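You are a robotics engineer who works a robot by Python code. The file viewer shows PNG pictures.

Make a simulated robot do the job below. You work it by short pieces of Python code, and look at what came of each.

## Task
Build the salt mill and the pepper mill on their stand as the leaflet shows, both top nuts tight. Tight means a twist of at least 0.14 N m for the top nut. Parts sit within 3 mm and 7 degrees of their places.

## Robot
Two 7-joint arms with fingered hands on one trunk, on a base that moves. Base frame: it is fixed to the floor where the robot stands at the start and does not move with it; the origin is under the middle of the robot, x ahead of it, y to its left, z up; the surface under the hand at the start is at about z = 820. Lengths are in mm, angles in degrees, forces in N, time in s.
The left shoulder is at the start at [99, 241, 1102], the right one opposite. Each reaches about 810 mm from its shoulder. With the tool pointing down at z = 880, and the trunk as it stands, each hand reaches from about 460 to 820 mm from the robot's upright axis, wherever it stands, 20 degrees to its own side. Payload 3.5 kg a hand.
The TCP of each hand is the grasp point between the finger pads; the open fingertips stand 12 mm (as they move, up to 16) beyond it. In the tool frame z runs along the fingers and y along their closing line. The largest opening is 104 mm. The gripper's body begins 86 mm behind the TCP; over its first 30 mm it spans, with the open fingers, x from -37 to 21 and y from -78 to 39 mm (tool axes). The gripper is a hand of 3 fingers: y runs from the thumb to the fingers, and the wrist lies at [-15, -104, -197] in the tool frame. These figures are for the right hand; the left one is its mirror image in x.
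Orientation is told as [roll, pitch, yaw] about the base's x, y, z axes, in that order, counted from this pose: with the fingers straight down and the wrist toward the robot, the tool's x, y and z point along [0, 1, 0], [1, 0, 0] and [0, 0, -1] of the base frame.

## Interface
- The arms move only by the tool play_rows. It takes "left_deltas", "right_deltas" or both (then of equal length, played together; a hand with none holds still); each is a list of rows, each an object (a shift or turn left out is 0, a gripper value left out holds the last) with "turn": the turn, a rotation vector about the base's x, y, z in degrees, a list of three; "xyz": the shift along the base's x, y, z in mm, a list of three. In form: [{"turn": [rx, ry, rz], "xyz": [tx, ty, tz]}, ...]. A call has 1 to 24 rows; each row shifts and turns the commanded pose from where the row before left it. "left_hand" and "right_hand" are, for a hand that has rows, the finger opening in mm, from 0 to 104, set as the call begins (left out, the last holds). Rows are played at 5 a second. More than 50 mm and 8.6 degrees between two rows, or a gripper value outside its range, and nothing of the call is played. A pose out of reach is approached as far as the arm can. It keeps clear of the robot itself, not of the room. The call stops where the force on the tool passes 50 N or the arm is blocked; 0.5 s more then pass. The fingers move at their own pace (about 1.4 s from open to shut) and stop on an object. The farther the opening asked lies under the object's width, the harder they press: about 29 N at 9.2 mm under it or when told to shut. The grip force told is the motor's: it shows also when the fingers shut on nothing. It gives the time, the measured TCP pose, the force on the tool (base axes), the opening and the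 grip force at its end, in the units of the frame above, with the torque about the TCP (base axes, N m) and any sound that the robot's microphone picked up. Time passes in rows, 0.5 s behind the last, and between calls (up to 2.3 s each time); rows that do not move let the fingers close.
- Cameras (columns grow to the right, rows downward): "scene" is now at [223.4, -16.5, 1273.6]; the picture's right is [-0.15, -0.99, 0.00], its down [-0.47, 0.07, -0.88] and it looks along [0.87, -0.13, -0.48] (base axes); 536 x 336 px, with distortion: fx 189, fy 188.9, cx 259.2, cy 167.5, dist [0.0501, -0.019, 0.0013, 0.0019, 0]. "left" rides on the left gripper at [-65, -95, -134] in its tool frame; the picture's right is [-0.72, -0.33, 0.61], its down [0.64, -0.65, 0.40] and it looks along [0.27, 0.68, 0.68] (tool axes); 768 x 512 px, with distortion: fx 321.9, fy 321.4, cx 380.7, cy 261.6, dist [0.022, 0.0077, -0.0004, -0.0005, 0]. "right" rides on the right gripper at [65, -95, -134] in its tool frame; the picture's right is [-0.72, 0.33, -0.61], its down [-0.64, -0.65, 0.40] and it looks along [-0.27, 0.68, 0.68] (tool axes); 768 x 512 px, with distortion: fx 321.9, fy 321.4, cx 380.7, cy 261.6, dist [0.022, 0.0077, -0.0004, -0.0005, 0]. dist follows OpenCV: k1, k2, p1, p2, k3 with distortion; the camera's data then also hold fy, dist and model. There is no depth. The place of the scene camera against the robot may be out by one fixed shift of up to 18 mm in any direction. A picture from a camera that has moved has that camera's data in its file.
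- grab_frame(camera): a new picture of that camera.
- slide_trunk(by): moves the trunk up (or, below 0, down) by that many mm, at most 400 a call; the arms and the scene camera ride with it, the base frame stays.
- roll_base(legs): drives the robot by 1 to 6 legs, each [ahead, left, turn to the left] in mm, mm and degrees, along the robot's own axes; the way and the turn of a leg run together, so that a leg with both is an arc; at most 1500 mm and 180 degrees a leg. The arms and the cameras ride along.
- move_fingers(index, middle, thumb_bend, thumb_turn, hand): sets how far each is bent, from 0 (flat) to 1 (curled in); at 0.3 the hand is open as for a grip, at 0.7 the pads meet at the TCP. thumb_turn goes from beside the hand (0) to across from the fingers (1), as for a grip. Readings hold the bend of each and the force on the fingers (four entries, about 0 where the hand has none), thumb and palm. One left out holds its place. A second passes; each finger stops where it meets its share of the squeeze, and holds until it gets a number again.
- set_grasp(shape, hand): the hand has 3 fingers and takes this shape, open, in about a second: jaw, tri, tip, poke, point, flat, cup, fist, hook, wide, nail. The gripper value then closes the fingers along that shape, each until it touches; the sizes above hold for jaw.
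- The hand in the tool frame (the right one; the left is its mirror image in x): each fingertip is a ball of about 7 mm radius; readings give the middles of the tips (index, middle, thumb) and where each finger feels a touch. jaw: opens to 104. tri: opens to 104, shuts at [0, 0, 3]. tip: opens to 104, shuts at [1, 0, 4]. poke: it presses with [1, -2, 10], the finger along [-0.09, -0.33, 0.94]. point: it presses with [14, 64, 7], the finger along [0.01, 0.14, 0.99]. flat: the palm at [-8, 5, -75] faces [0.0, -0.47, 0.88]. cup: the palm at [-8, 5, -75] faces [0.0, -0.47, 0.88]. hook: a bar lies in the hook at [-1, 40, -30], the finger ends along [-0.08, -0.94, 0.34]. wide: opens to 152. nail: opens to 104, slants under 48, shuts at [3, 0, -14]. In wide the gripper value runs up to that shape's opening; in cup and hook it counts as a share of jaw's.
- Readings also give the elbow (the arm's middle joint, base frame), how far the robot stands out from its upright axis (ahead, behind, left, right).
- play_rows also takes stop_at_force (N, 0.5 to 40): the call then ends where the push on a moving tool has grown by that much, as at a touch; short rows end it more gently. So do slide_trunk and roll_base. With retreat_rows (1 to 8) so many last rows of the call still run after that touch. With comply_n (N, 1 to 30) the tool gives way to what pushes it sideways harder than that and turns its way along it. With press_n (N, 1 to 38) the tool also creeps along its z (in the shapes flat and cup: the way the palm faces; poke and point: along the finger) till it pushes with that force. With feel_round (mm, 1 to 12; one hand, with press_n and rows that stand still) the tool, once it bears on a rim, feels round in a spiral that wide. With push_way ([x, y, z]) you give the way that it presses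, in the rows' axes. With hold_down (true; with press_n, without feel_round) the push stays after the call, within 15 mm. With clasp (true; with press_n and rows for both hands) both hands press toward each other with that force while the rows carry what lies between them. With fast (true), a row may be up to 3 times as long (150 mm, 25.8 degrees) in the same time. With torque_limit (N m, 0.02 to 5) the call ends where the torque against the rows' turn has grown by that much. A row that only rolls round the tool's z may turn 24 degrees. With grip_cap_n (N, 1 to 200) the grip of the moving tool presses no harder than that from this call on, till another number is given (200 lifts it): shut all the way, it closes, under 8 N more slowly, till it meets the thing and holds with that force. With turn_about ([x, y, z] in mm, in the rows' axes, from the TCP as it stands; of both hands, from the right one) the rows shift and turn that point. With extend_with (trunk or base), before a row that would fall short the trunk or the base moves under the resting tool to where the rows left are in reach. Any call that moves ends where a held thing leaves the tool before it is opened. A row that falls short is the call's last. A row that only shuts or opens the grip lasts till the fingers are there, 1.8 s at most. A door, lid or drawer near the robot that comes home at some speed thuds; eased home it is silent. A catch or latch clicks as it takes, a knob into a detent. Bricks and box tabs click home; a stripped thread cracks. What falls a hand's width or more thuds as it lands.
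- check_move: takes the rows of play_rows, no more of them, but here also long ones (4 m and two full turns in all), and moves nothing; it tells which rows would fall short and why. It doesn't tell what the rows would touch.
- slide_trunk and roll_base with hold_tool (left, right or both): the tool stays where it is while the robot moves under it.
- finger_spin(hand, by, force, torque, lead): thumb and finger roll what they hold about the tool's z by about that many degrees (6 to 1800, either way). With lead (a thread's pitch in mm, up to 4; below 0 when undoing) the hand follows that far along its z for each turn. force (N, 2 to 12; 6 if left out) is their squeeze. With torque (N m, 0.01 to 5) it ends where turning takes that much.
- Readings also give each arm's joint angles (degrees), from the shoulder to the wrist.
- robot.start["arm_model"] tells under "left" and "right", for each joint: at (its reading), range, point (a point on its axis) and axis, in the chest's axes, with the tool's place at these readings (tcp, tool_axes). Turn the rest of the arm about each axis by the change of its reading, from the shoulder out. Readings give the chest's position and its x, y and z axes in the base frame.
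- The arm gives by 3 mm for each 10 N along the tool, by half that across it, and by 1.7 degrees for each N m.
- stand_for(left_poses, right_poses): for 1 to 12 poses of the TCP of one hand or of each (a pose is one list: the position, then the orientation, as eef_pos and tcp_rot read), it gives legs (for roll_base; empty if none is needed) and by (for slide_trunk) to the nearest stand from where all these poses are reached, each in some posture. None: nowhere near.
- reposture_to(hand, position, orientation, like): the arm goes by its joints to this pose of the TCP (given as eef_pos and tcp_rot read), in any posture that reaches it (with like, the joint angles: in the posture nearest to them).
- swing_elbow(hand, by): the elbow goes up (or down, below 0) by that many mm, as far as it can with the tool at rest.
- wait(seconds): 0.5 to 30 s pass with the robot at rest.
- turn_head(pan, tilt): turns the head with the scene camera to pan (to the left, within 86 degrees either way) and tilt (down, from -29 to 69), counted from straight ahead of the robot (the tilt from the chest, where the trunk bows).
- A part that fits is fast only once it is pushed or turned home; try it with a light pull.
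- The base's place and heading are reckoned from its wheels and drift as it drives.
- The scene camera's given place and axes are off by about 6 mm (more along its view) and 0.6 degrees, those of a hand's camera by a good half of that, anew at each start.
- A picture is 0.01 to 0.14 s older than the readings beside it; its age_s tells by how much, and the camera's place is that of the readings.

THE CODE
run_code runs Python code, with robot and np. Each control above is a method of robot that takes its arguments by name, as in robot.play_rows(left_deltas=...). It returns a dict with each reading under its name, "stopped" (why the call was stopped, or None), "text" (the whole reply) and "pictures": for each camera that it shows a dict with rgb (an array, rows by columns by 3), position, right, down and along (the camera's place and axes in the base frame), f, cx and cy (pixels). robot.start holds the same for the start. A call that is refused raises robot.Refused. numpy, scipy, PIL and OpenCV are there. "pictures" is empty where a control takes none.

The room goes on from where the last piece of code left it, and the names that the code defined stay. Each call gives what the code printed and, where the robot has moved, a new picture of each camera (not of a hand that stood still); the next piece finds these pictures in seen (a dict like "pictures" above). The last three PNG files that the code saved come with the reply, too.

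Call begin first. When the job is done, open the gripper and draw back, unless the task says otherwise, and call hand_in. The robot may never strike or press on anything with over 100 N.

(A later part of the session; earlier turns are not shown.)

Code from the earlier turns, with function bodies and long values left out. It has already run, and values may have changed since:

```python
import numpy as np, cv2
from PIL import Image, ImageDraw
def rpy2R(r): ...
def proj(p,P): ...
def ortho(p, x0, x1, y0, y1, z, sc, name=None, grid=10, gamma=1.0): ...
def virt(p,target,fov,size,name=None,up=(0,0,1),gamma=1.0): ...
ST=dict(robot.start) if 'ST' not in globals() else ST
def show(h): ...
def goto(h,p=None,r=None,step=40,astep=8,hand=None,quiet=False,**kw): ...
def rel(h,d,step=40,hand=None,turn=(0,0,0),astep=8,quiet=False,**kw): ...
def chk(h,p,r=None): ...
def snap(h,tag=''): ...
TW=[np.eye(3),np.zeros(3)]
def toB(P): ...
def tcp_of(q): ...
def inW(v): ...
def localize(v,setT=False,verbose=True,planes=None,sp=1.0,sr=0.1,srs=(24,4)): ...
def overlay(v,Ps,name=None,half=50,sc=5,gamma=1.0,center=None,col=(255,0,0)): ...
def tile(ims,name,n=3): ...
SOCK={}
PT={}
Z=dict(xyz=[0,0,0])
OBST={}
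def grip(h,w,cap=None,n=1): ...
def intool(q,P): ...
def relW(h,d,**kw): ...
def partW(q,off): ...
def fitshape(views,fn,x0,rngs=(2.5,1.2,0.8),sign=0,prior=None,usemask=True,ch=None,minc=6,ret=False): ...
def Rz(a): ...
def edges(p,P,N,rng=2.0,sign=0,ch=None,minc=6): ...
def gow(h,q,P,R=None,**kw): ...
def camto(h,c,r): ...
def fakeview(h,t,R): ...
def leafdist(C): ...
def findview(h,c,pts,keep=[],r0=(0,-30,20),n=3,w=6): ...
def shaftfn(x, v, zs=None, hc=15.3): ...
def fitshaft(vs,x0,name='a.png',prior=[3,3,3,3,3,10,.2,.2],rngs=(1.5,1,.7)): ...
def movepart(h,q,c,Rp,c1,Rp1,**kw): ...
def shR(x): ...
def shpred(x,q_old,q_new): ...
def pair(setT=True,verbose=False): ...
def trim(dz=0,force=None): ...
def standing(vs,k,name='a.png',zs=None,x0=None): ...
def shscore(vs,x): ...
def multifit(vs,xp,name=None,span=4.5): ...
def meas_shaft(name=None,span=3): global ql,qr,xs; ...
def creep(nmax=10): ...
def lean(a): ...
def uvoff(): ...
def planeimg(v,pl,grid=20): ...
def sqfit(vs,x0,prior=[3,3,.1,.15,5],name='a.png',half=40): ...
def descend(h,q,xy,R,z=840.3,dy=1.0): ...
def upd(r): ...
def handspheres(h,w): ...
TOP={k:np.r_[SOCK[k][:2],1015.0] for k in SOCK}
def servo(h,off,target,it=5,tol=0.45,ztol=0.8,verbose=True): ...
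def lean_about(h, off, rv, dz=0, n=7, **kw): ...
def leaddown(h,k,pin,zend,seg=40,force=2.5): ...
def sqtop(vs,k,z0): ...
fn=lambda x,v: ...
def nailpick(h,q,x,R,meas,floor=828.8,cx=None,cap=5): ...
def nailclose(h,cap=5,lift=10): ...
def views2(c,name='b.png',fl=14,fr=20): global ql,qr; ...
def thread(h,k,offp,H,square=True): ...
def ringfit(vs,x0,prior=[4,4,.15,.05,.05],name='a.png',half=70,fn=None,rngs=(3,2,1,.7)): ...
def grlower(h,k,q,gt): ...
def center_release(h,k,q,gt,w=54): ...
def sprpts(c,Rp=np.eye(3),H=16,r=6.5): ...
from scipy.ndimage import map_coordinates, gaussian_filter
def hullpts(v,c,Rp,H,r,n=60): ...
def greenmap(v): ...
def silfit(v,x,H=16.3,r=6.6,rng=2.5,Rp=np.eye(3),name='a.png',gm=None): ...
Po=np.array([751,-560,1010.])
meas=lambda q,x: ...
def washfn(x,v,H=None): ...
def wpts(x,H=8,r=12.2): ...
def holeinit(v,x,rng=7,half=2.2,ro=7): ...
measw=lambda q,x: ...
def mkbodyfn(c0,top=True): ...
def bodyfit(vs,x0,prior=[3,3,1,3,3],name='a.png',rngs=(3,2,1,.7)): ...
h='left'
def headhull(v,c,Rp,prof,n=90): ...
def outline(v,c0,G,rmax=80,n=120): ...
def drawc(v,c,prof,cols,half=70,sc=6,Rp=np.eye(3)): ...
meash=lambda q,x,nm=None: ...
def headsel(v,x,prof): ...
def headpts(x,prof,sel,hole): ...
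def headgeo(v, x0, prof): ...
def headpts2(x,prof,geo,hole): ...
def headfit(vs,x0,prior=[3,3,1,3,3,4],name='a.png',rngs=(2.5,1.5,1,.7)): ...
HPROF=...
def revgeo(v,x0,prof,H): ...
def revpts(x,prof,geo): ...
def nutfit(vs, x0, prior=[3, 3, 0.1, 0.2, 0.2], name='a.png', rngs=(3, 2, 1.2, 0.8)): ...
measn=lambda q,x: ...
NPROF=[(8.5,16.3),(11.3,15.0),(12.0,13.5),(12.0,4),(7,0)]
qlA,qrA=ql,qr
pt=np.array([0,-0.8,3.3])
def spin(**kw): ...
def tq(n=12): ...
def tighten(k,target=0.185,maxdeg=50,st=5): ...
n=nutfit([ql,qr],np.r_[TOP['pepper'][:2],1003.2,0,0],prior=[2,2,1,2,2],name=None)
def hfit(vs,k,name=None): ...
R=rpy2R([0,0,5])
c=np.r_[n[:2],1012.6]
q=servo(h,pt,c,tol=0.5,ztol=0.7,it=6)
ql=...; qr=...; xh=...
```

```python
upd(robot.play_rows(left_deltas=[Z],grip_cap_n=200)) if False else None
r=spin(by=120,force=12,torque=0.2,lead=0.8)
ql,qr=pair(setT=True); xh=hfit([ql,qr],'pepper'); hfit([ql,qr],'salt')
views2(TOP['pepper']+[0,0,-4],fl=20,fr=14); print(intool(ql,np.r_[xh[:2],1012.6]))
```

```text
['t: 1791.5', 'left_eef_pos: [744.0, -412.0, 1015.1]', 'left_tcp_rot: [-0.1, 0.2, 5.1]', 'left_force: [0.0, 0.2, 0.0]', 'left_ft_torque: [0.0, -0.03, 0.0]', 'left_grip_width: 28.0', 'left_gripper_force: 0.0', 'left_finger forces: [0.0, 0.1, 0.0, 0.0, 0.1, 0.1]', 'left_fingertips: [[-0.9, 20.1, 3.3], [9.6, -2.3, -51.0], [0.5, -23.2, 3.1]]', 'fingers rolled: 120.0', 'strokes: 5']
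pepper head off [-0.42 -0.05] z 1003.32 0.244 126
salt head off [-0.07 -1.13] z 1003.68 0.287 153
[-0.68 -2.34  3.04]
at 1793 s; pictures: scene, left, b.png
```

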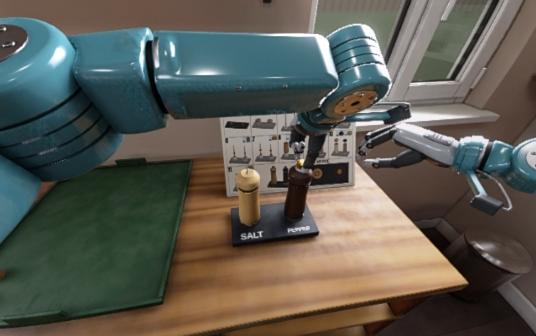

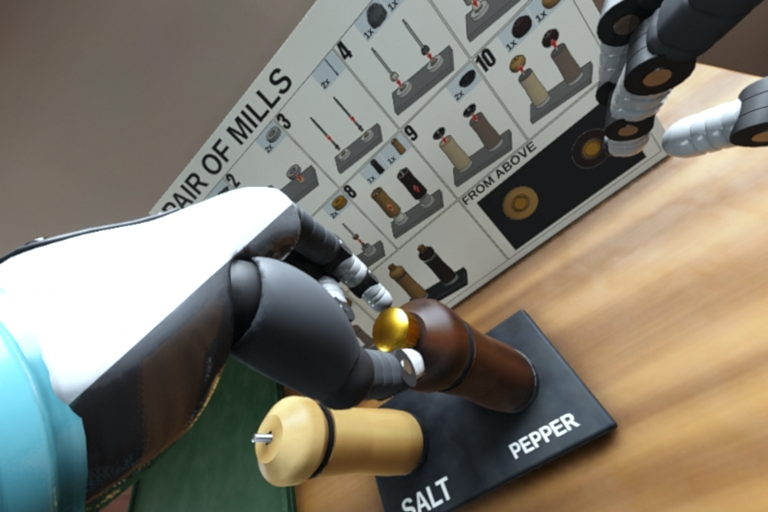

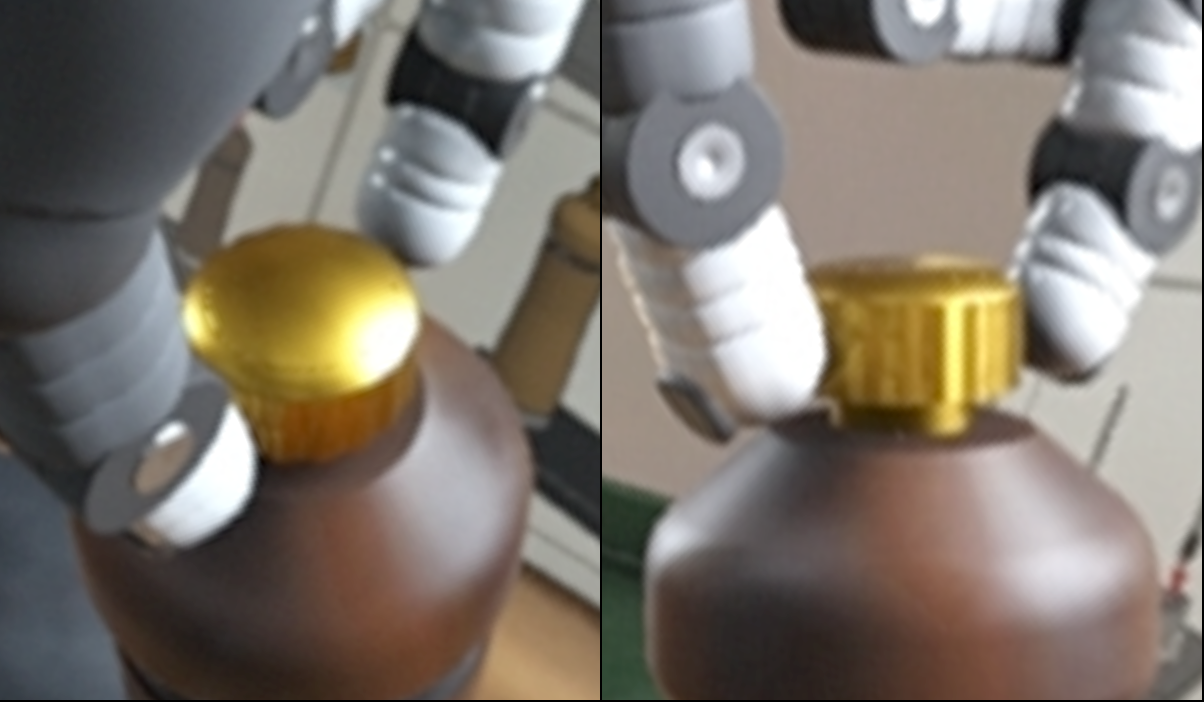

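```python
grip(h,0,cap=28,n=3); print(ST[h+'_touch'],ST[h+'_ft_torque'])
for i in range(3):
    r=upd(robot.play_rows(left_deltas=[dict(turn=[0,0,-2])]*5,torque_limit=0.19))
    T=[r[h+'_ft_torque'][2]]+[upd(robot.grab_frame(camera='scene'))[h+'_ft_torque'][2] for _ in range(0)]
    print('yaw',ST[h+'_tcp_rot'][2],'T',r[h+'_ft_torque'],'F',r[h+'_force'],ST[h+'_finger forces'],ST[h+'_touch'],r['stopped'])
    T,sd,F=tq(3); print('   hold',T,F)
    if r['stopped'] or T[2]>0.17: break
views2(TOP['pepper']+[0,0,-4],fl=20,fr=14); xh=hfit([ql,qr],'pepper'); print(intool(ql,np.r_[xh[:2],1012.6]))
```

```text
grip 16.8 gf 27.9 ff [26.5, 0.0, 0.1, 0.0, 26.5, 0.0] F [0.4, -0.2, 0.3] [[-1.0, 14.7, 3.7], [7.8, -4.2, -56.8], [0.2, -17.5, 3.1]]
[[-1.1, 10.9, 4.5], None, [-0.3, -13.6, 3.2]] [0.0, -0.04, -0.01]
yaw -4.7 T [0.0, 0.0, 0.09] F [-0.3, 0.6, 0.6] [25.2, 0.0, 0.0, 0.1, 25.5, 0.0] [[-1.2, 10.7, 4.5], None, [-3.0, -12.2, 2.3]] None
   hold [0.02 0.01 0.07] [-0.67  0.37  0.16]
yaw -14.4 T [0.01, -0.03, 0.2] F [-1.3, 0.8, 0.0] [26.8, 0.0, 0.0, 0.0, 27.1, 0.0] [[-1.0, 11.2, 4.8], None, [-2.7, -12.0, 2.7]] None
   hold [ 0.03 -0.01  0.2 ] [-0.07  0.03 -0.05]
pepper head off [ 0.96 -0.47] z 1003.14 0.202 133
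[-1.45 -0.93  3.06]
at 1801 s; pictures: scene, left, b.png
```

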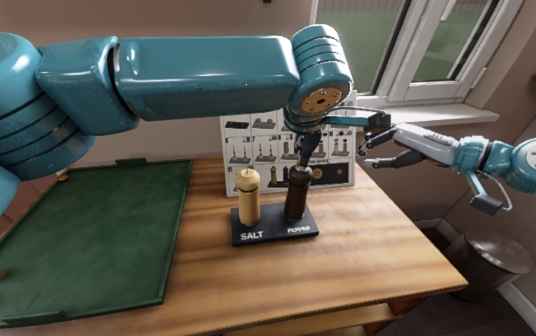

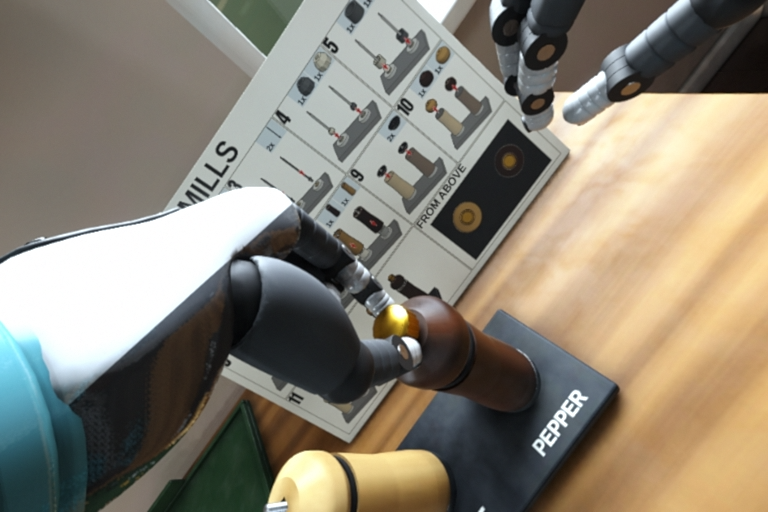

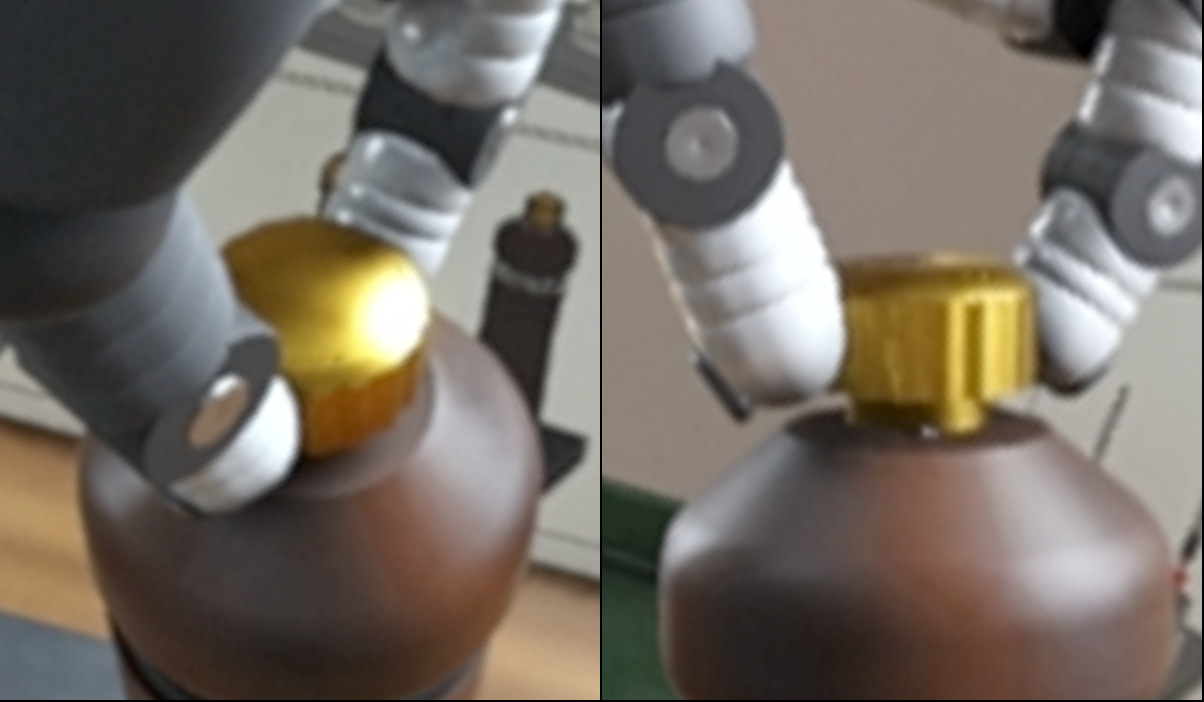

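```python
print('hold',tq(8))
grip(h,42,n=3); print('free',tq(4))
rel(h,[0,0,20],step=5,stop_at_force=2.5,quiet=True); rel(h,[0,0,30],step=10,quiet=True)
q=localize(snap(h),setT=True,verbose=False); gow(h,q,[741,-413,1066],rpy2R([0,0,8]),step=6,astep=4)
ql,qr=pair(setT=True)
n=nutfit([ql,qr],np.r_[TOP['pepper'][:2],1003.2,0,0],prior=[2,2,1,2,2],name=None); print(n[:2]-SOCK['pepper'][:2])
hfit([ql,qr],'salt'); hfit([ql,qr],'pepper')
tile([virt(qr,np.r_[SOCK[k][:2],930],f_,(450,800),gamma=0.8)['rgb'] for k,f_ in (('salt',17),('pepper',23))]+[virt(qr,np.r_[SOCK['pepper'][:2],1003],8,(450,800),gamma=0.7)['rgb']],'b.png',3)
```

```text
hold (array([-0.  ,  0.01,  0.06]), np.float64(0.09065732182234372), array([-0.32,  0.41,  0.22]))
grip 43.2 gf 0.0 ff [0.0, 0.0, 0.0, 0.0, 0.0, 0.0] F [-0.1, 0.3, -0.2] [[-0.8, 29.2, 4.2], [9.4, -4.0, -47.2], [-0.2, -29.2, 2.8]]
free (array([-0.  , -0.01,  0.01]), np.float64(0.011180339887498949), array([-0.09,  0.08, -0.04]))
nut [ 741.11 -415.67 1003.24   -2.06    1.74] 0.126 128
[-0.4  -0.46]
salt head off [-0.95 -0.02] z 1003.34 0.201 134
pepper head off [-0.89 -0.31] z 1003.28 0.243 135
at 1815 s; pictures: scene, left, b.png
```

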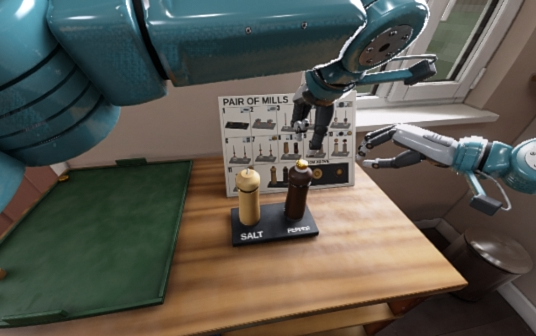

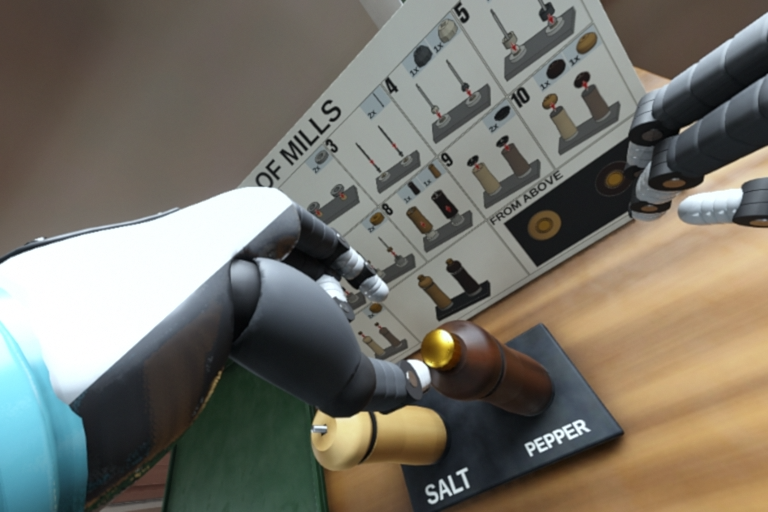

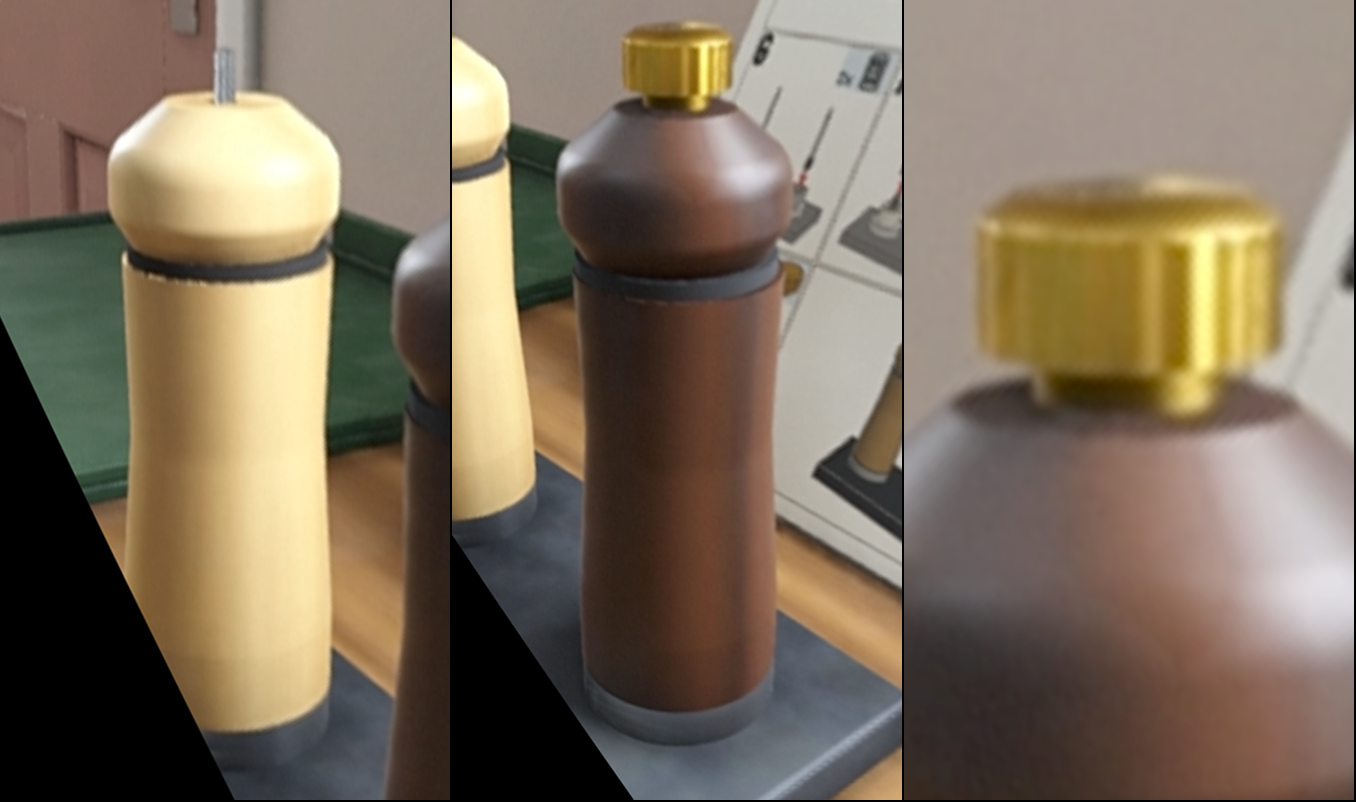

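```python
def unwrap(v,c,prof,zs,az0,span=75,n=300):
    pr=np.array(prof)[::-1]; rs=np.interp(zs,pr[:,1],pr[:,0]); a=np.radians(az0+np.linspace(-span,span,n))
    P=np.stack([c[0]+rs[:,None]*np.cos(a),c[1]+rs[:,None]*np.sin(a),(c[2]-34+zs)[:,None]+0*a],-1)
    uv=np.array(proj(v,P.reshape(-1,3))); return np.stack([map_coordinates(v['rgb'][...,k].astype(float),uv[:,::-1].T,order=1).reshape(len(zs),n) for k in range(3)],-1)
zs=np.linspace(33,1,100); az=np.degrees(np.arctan2(-613.9+415.2,591.4-741.5))
A=unwrap(qrA,[741.1,-415.2,1003.2],HPROF,zs,az); B=unwrap(qr,[740.6,-415.5,1003.2],HPROF,zs,az)
def hp(A):
    g=np.log(A[...,0]+5); g=gaussian_filter(g,(5,1.5)); return g-gaussian_filter(g,(0,12))
ims=[np.clip(A*1.6,0,255),np.clip(B*1.6,0,255)]+[np.repeat(np.clip(128+hp(X)*2500,0,255)[...,None],3,2) for X in (A,B)]
Image.fromarray(np.vstack(ims).astype(np.uint8)).resize((900,1000),Image.BICUBIC).save('a.png')
print(qrA['position'],qr['position'], ST.get('heard'))
```

```text
[ 591.33 -613.8  1053.85] [ 591.48 -613.99 1053.9 ] thud
at 1815 s; pictures: a.png
```

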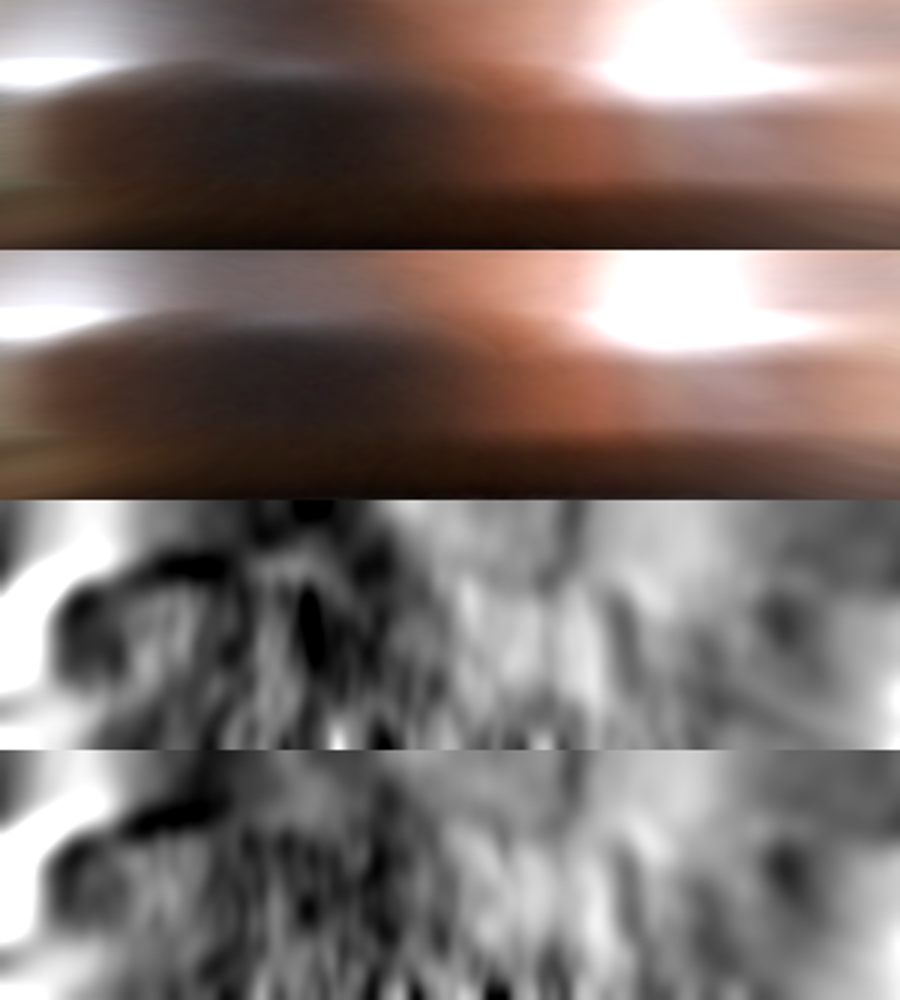

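```python
OBST['shP']=(741.5,-415.2,12,1020)
rel('left',[0,0,20],quiet=True); goto('left',[760,0,1070],[0,0,0],step=30,astep=4,quiet=True)
rel('right',[-50,-20,50],step=20,quiet=True); goto('right',[670,-700,1115],[0,-20,10],step=25,astep=5)
r=upd(robot.roll_base(legs=[[0,280,0]])); print(ST['robot x, y, heading']); show('left'); show('right')
q=localize(snap('right'),setT=True,sp=5,sr=1); q=localize(snap('right'),setT=True)
print(str(chk('left',toB([953,304.6,840]),[0,0,3]))[:80])
```

```text
right t 1822.4 pos [670.4, -700.9, 1115.0] rot [-0.1, -19.8, 10.0] F [0.0, 0.9, 0.9] T [0.02, 0.03, -0.02] w 5.2 gf 0.0 J [89.5, 103.2, -49.1, 121.8, 94.9, -57.5, 15.2]
[209.1, -5.4, 1.0]
left t 1824.7 pos [750.6, 279.3, 1068.3] rot [-0.2, 0.1, 0.8] F [0.3, 1.0, -0.3] T [0.02, 0.0, 0.01] w 43.2 gf 0.1 J [122.3, 59.6, -87.4, 109.3, 78.5, -81.8, 50.2]
right t 1824.7 pos [670.5, -418.9, 1114.8] rot [0.2, -20.1, 10.6] F [0.3, -0.4, -0.5] T [-0.02, 0.0, -0.02] w 5.2 gf 0.1 J [89.5, 103.4, -49.3, 121.7, 95.2, -57.1, 15.0]
loc right n 154 med 0.06 d [ 0.15 -2.89 -0.84 -0.02  0.06 -0.01]
loc right n 154 med 0.06 d [ 0.08  0.01  0.17 -0.01  0.06  0.  ]
every row is in reach
left fingertips at the last pose, as now bent (base frame)
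at 1826 s; pictures: scene, right, left
```

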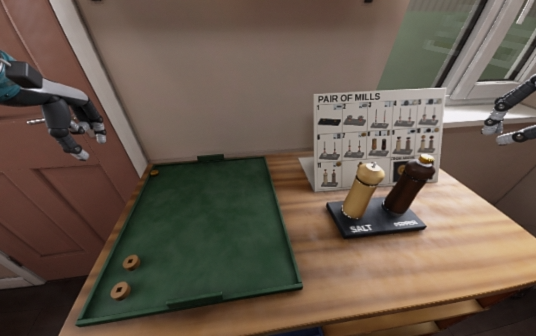

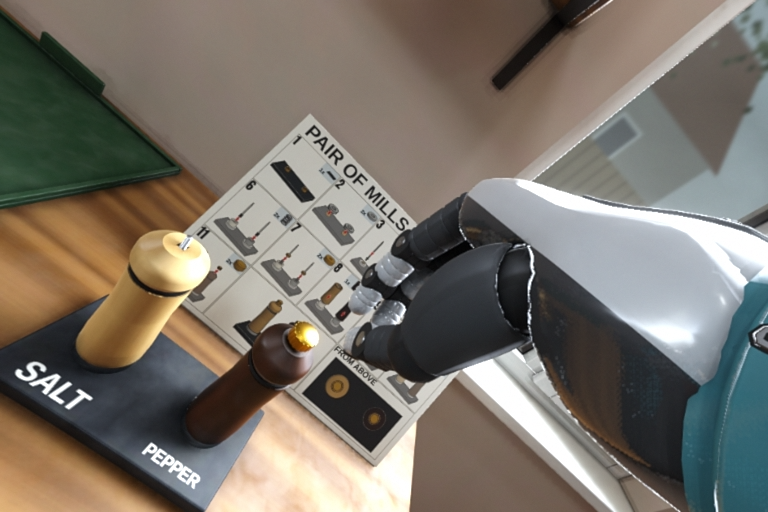

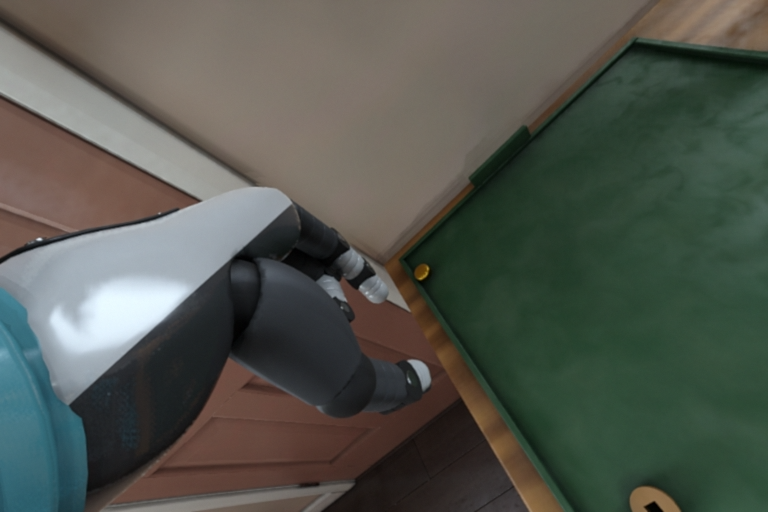

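```python
h='left'; R=rpy2R([0,0,3]); q=inW(snap(h)); gow(h,q,[935,300,960],R,step=20,hand=36); q=inW(snap(h))
gow(h,q,[950,303,900],R,step=10,stop_at_force=3); qa=inW(snap(h)); show(h)
NP0=list(NPROF)
n=nutfit([qa],[953,304.6,828.8,0,0],rngs=(5,4,3,2,1.2,.8))
ortho(qa,900,1040,240,370,842,5,name='b.png',grid=10,gamma=0.7)
```

```text
left t 1832.9 pos [946.2, 308.8, 901.9] rot [0.0, -0.2, 3.2] F [0.0, -0.7, -1.1] T [0.03, 0.04, 0.02] w 33.0 gf 0.0 J [99.1, 32.0, -89.6, 50.9, 73.3, -53.8, 26.7]
nut [953.03 304.59 828.82  -0.    -0.03] 0.233 77
at 1833 s; pictures: scene, left, a.png, b.png
```

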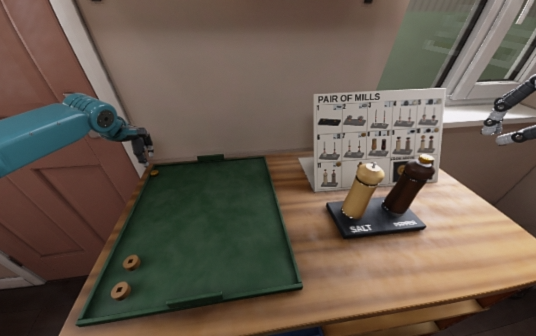

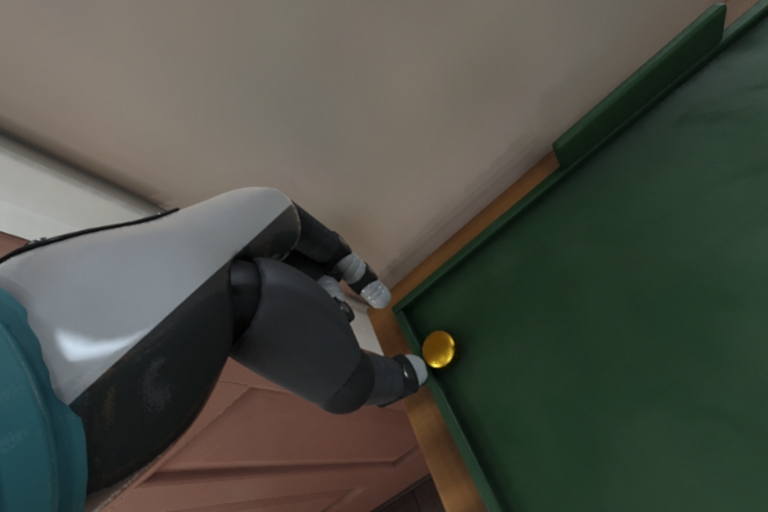

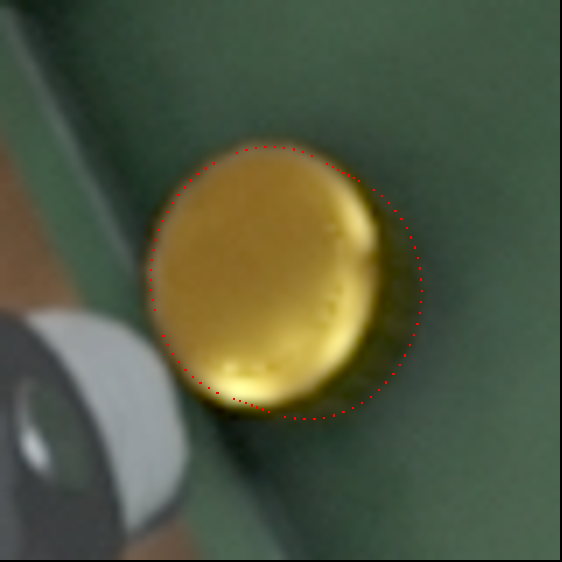

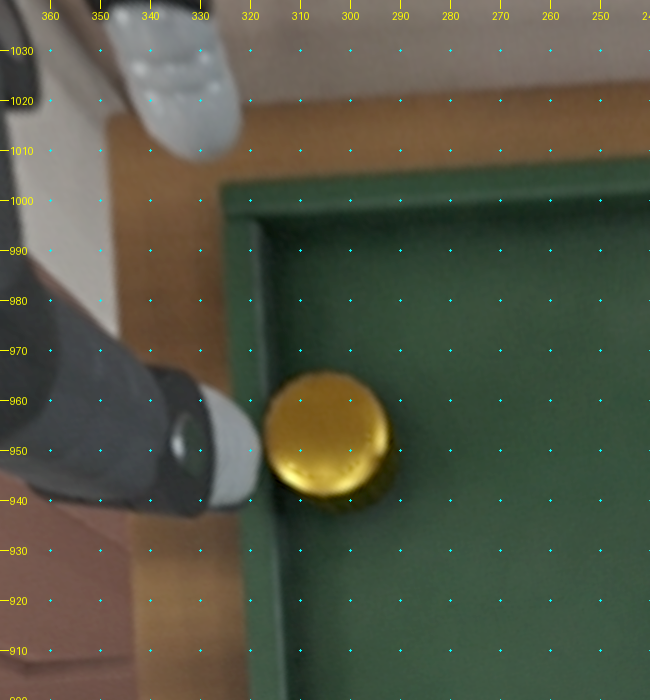

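```python
pt=np.array([0,-1.6,3.3]); R=rpy2R([0,0,3.5])
gow(h,qa,np.r_[n[:2],862]-R@pt,R,step=6,stop_at_force=2.5)
for i in range(3):
    q=inW(snap(h)); n=nutfit([q],n,name=None); t=intool(q,np.r_[n[:2],862])-pt; print(t)
    if -0.3<t[0]<1.0 and abs(t[1])<1.5: break
    relW(h,R@(0.8*(t-[0.4,0,0])),quiet=True)
r=gow(h,q,np.r_[n[:2],838.3]-R@(pt+[0.4,0,0]),R,step=2,stop_at_force=2)
for i in range(3):
    q=inW(snap(h)); n=nutfit([q],n); t=intool(q,np.r_[n[:2],838.3])-pt; print(t,ST[h+'_finger forces'])
    if -0.6<t[0]<1.0 and abs(t[1])<1.5 and abs(t[2])<1.2: break
    if i<2: relW(h,R@(0.8*(t-[0.2,0,0])),quiet=True)
```

```text
nut [952.22 303.73 828.82   0.03   0.01] 0.189 64
[ 1.21  0.18 -2.17]
nut [952.37 303.61 828.83   0.06   0.05] 0.227 65
[-0.39 -0.14 -1.06]
nut [952.41 305.11 828.83   0.11   0.12] 0.27 69
[0.83 0.24 1.35]
nut [951.6  303.87 828.79   0.05   0.19] 0.231 65
[ 0.37 -0.57 -1.61] [0.2, 0.1, 0.1, 0.0, 0.0, 0.1]
nut [951.14 304.02 828.77   0.04   0.25] 0.29 66
[ 0.11 -0.86  0.13] [0.0, 0.1, 0.1, 0.0, 0.0, 0.0]
at 1842 s; pictures: scene, left, a.png
```

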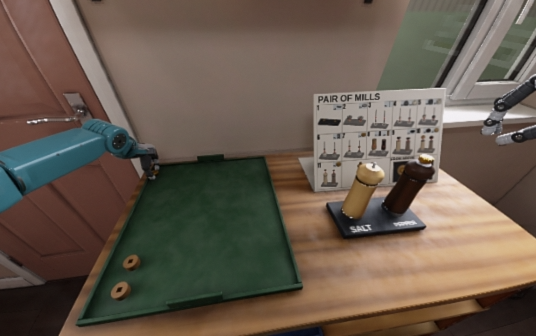

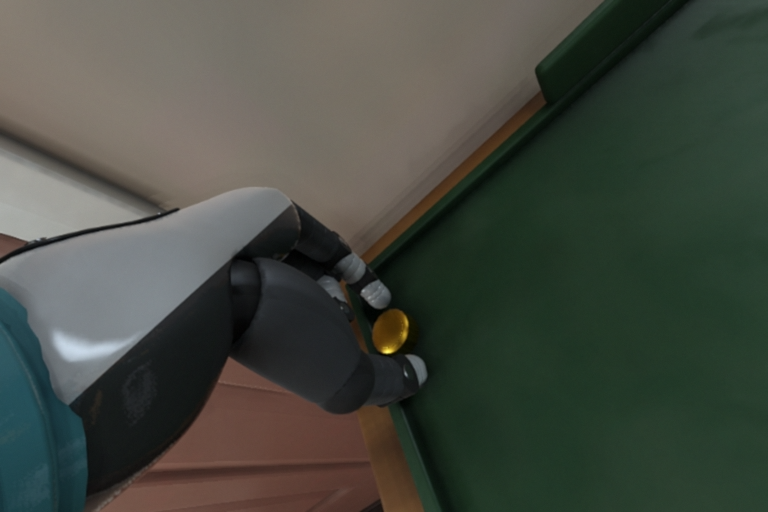

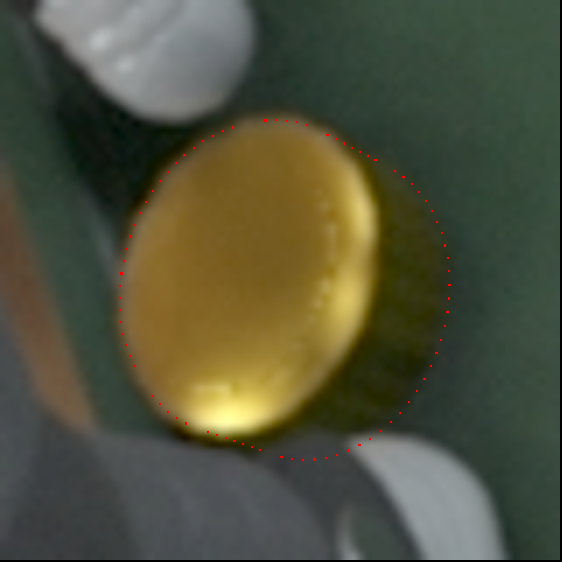

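```python
print(h)
show(h)
```

```text
left
left t 1841.9 pos [949.3, 310.6, 841.4] rot [-0.1, -0.1, 3.9] F [0.8, 0.4, 0.1] T [0.04, 0.03, 0.02] w 33.0 gf 0.0 J [93.8, 28.7, -91.6, 44.3, 73.8, -46.7, 25.6]
at 1842 s; pictures: none, as the robot has not moved
```

```python
grip(h,0,cap=7,n=4); show(h)
rel(h,[0,-0.5,8],step=4); 
rel(h,[0,-3,30],step=8)
q=localize(snap(h),setT=True)
print(q['ok'] if 'ok' in q else None)
show(h)
offn=np.array([0,-2,12.7])
c=partW(q,offn); print(c)
tile([virt(q,c,12,(600,700),gamma=0.8)['rgb']],'b.png',1)
```

```text
grip 19.4 gf 6.9 ff [6.5, 0.0, 0.1, 0.1, 6.6, 0.0] F [0.3, -0.4, -0.5] [[0.2, 14.2, 3.4], [8.5, -1.8, -57.3], [0.1, -18.9, 2.9]]
left t 1843.8 pos [949.3, 310.5, 841.2] rot [-0.1, -0.1, 3.9] F [0.3, -0.4, -0.5] T [0.01, -0.01, 0.04] w 19.4 gf 6.9 J [93.7, 28.7, -91.6, 44.3, 73.8, -46.7, 25.6]
left t 1844.7 pos [950.2, 310.8, 850.3] rot [-0.1, -0.1, 3.9] F [-0.8, -0.6, -0.3] T [-0.03, 0.0, 0.02] w 16.9 gf 7.0 J [94.4, 29.1, -91.4, 45.0, 73.7, -47.6, 25.8]
left t 1846.0 pos [950.6, 308.1, 880.7] rot [-0.1, -0.1, 3.9] F [-0.3, -0.4, -0.4] T [-0.02, 0.01, 0.03] w 16.9 gf 6.5 J [97.3, 30.0, -90.4, 47.6, 73.4, -51.3, 26.5]
localize: too few
False
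left t 1846.5 pos [950.5, 308.1, 880.8] rot [-0.1, -0.1, 3.9] F [0.8, 0.2, 0.7] T [-0.01, 0.01, 0.01] w 16.9 gf 6.4 J [97.3, 30.0, -90.4, 47.5, 73.4, -51.3, 26.4]
[952.39 301.67 867.58]
at 1846 s; pictures: scene, left, b.png
```

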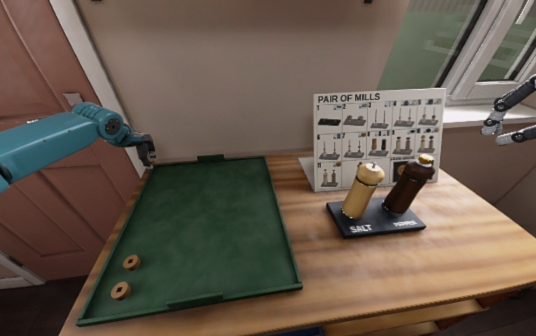

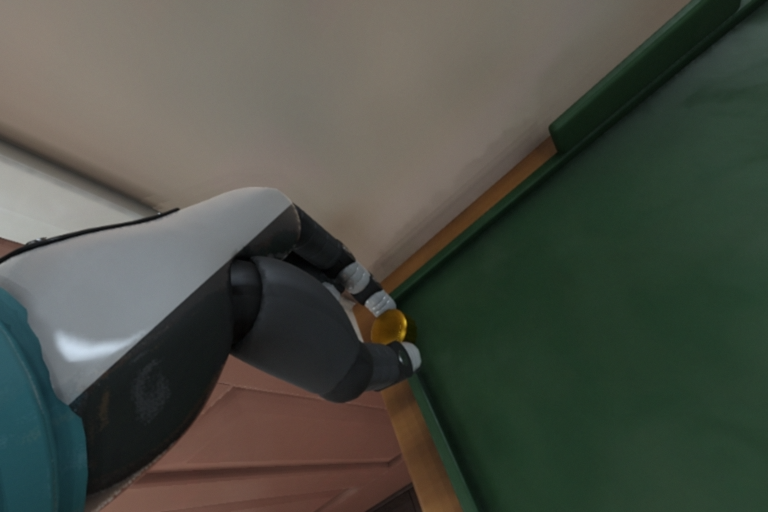

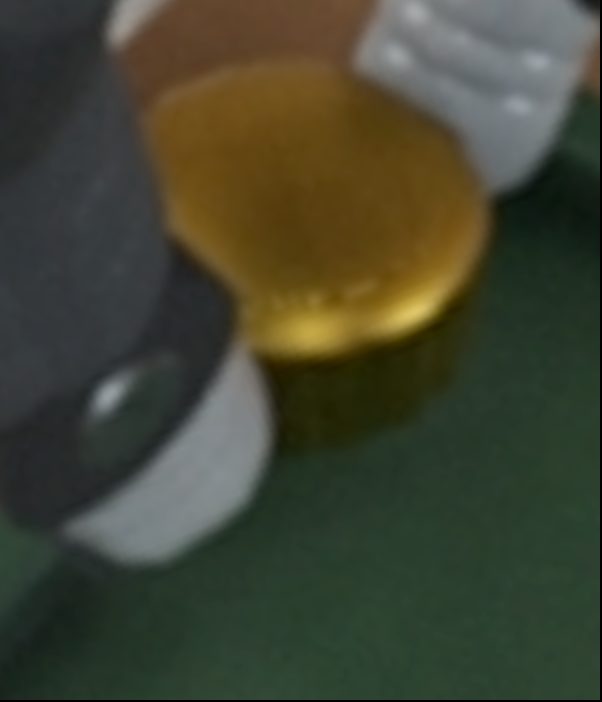

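```python
x=nutfit([q],np.r_[partW(q,offn),0,0],prior=[4,4,2,4,4],rngs=(4,3,2,1.2,.8))
print(intool(q,x[:3]))
r=upd(robot.wait(seconds=0.5)); print(r['text'])
```

```text
nut [952.72 303.57 866.21   1.61   3.8 ] 0.233 68
[ 1.87 -1.56 14.07]
t: 1847.0
left_eef_pos: [950.5, 308.1, 880.7]
left_tcp_rot: [-0.1, -0.1, 3.9]
left_force: [-1.0, 0.4, -0.6]
left_mean force: [-0.02, 0.33, -0.32]
left_ft_torque: [0.0, 0.01, 0.01]
left_grip_width: 16.9
left_gripper_force: 7.1
left_shape: tip
left_bend: [0.62, 1.0, 0.63, 1.0]
left_finger forces: [6.2, 0.0, 0.0, 0.1, 6.4, 0.0]
left_fingertips: [[0.8, 17.0, 3.5], [9.2, -1.9, -59.2], [-0.5, -17.8, 3.3]]
left_touch: [[0.7, 10.9, 3.8], -, [1.1, -12.6, 3.6]]
left_joint angles: [97.3, 30.0, -90.4, 47.5, 73.4, -51.3, 26.4]
left_elbow: [569.6, 367.3, 1101.3]
right_eef_pos: [669.9, -420.1, 1115.0]
right_tcp_rot: [0.1, -19.9, 10.4]
right_force: [1.0, 0.0, 0.4]
right_mean force: [-0.38, -0.17, 0.55]
right_ft_torque: [0.02, -0.07, 0.02]
right_grip_width: 5.2
right_gripper_force: 0.1
right_shape: tri
right_bend: [0.67, 0.68, 0.68, 1.0]
right_finger forces: [0.0, 0.0, 0.1, 0.0, 0.1, 0.1]
right_fingertips: [[6.9, 10.1, 4.2], [-8.5, 9.5, 4.1], [-0.2, -11.5, 2.8]]
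right_joint angles: [89.6, 103.4, -49.6, 121.7, 95.1, -57.0, 15.0]
right_elbow: [268.2, -543.2, 1151.0]
trunk travel left (down, up): [-218.0, 536.0]
robot x, y, heading: [209.1, -5.1, 1.0]
stands out: [788.0, 240.0, 424.0, 604.0]
chest position: [282.2, -3.3, 1125.1]
chest axes: [[0.9794, 0.0174, -0.2014], [-0.0178, 0.9998, 0.0], [0.2013, 0.0036, 0.9795]]
head pan, tilt: [-4.9, 38.0]
at 1847 s; pictures: scene, a.png
```

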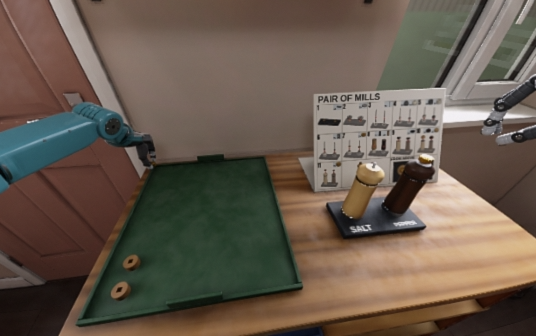

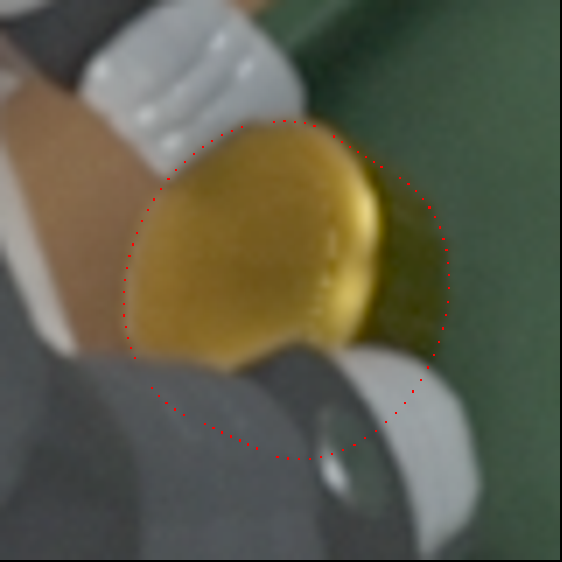

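```python
rel(h,[-20,-10,40],step=15,quiet=True)
goto(h,[800,280,1075],[0,0,0],step=25)
goto(h,[750,230,1078],[0,0,0],step=25)
r=upd(robot.wait(seconds=0.5)); print(r['left_fingertips'],r['left_touch'],r['left_finger forces'])
print(ST['robot x, y, heading'] if 'robot x, y, heading' in ST else None)
print(TW, Po)
```

```text
left t 1850.3 pos [798.2, 277.4, 1075.2] rot [0.1, 0.2, 0.1] F [-0.5, 0.1, -0.5] T [-0.01, 0.02, 0.03] w 16.8 gf 7.4 J [119.6, 52.4, -86.5, 96.3, 77.7, -79.8, 43.8]
left t 1851.3 pos [750.5, 231.7, 1078.1] rot [0.1, -0.1, 0.2] F [0.1, 0.4, -0.6] T [0.0, -0.01, 0.0] w 16.8 gf 7.4 J [123.0, 52.7, -86.3, 109.9, 78.3, -84.7, 56.6]
[[0.8, 17.0, 3.5], [9.2, -1.9, -59.2], [-0.5, -17.8, 3.3]] [[0.8, 11.8, 4.7], None, [1.0, -12.7, 3.1]] [6.3, 0.0, 0.0, 0.0, 6.2, 0.0]
[209.1, -5.1, 1.0]
[array([[ 1.  ,  0.01,  0.  ],
       [-0.01,  1.  , -0.  ],
       [-0.  ,  0.  ,  1.  ]]), array([ 1.94,  0.58, -0.45])] [ 751. -560. 1010.]
at 1852 s; pictures: scene, left
```

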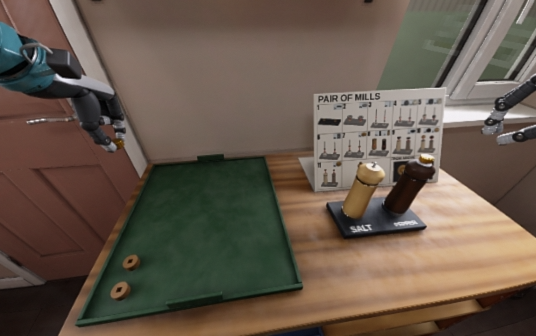

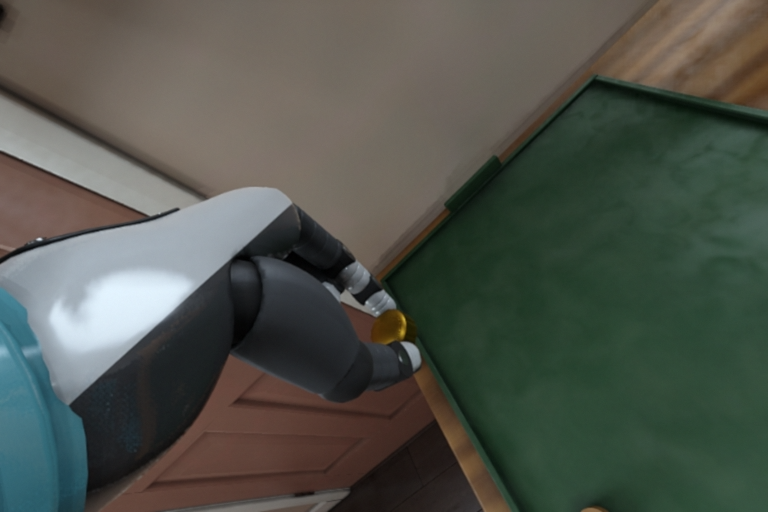

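```python
r=upd(robot.roll_base(legs=[[-5,-275,0]])); print(r['stopped'],r['robot x, y, heading']); show('left'); show('right')
q=localize(snap(h),setT=True,sp=5,sr=1)
q=localize(snap(h),setT=True)
print(TW, tcp_of(q)[0])
```

```text
None [211.4, -282.4, 1.2]
left t 1854.0 pos [750.9, -40.8, 1078.9] rot [0.1, 0.1, 0.4] F [-0.8, -0.3, -0.7] T [-0.01, 0.04, -0.01] w 16.8 gf 6.9 J [122.9, 52.7, -86.3, 109.8, 78.3, -84.6, 56.5]
right t 1854.0 pos [674.0, -694.0, 1114.6] rot [0.2, -19.8, 10.8] F [-0.2, -0.9, -0.3] T [0.02, 0.0, -0.02] w 5.2 gf 0.0 J [89.2, 103.5, -49.0, 121.7, 95.3, -57.1, 15.0]
loc left n 58 med 0.06 d [-0.49  4.45  0.55  0.1  -0.06 -0.09]
loc left n 58 med 0.06 d [-0.11 -0.22 -0.18  0.1  -0.05 -0.01]
[array([[ 1.  ,  0.01,  0.  ],
       [-0.01,  1.  , -0.  ],
       [-0.  ,  0.  ,  1.  ]]), array([1.79, 6.37, 0.33])] [ 751.64  -42.24 1078.63]
at 1855 s; pictures: scene, right, left
```

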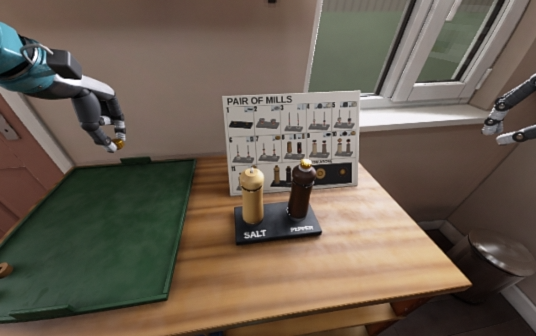

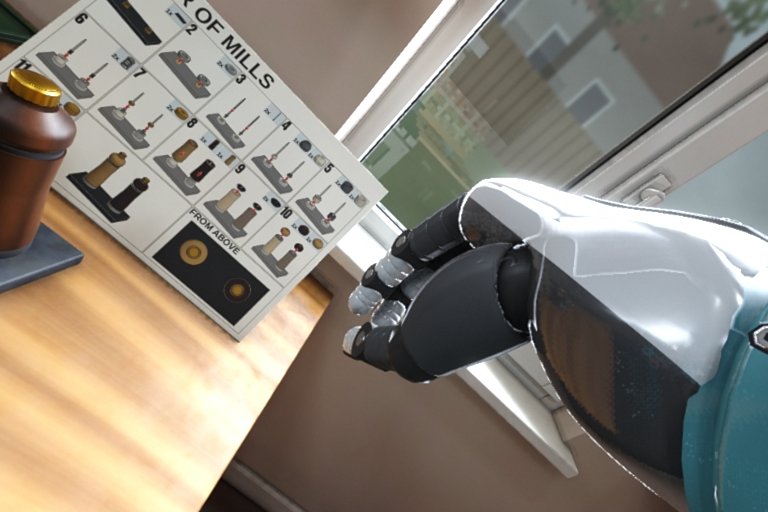

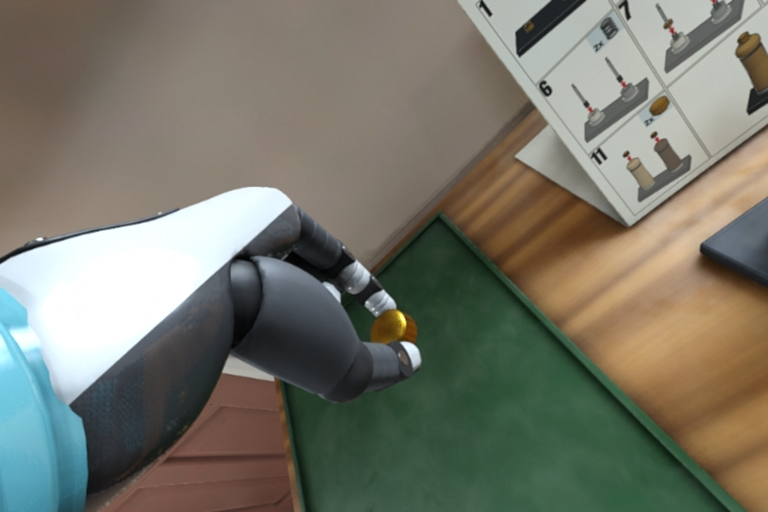

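```python
goto('right',toB(Po)+[-30,-40,50],[0,-30,30]); goto('right',toB(Po),[0,-40,40])
k='salt'; print(TOP[k])
offn=np.array([1.2,-1.2,13.5])
Rn=rpy2R([0,0,-20]) if False else None
q=localize(snap(h),setT=True,verbose=False)
print(chk(h,toB([735,-295,1070]),[0,0,-35]))
```

```text
right t 1856.3 pos [724.7, -601.6, 1058.6] rot [0.0, -30.2, 30.0] F [-0.8, 0.6, 0.0] T [0.0, 0.01, -0.04] w 5.2 gf 0.1 J [83.5, 95.9, -61.3, 123.8, 97.3, -30.6, 0.3]
right t 1857.4 pos [756.2, -560.2, 1008.3] rot [0.1, -40.0, 40.0] F [1.1, -0.1, 0.0] T [0.0, 0.0, -0.05] w 5.2 gf 0.0 J [77.0, 88.2, -70.1, 117.2, 133.3, -13.4, -47.5]
[ 734.2 -295.1 1015. ]
every row is in reach
left fingertips at the last pose, as now bent (base frame): [[749.0, -303.0, 1065.0], [739.0, -286.0, 1128.0], [721.0, -284.0, 1066.0]]
at 1858 s; pictures: scene, right
```

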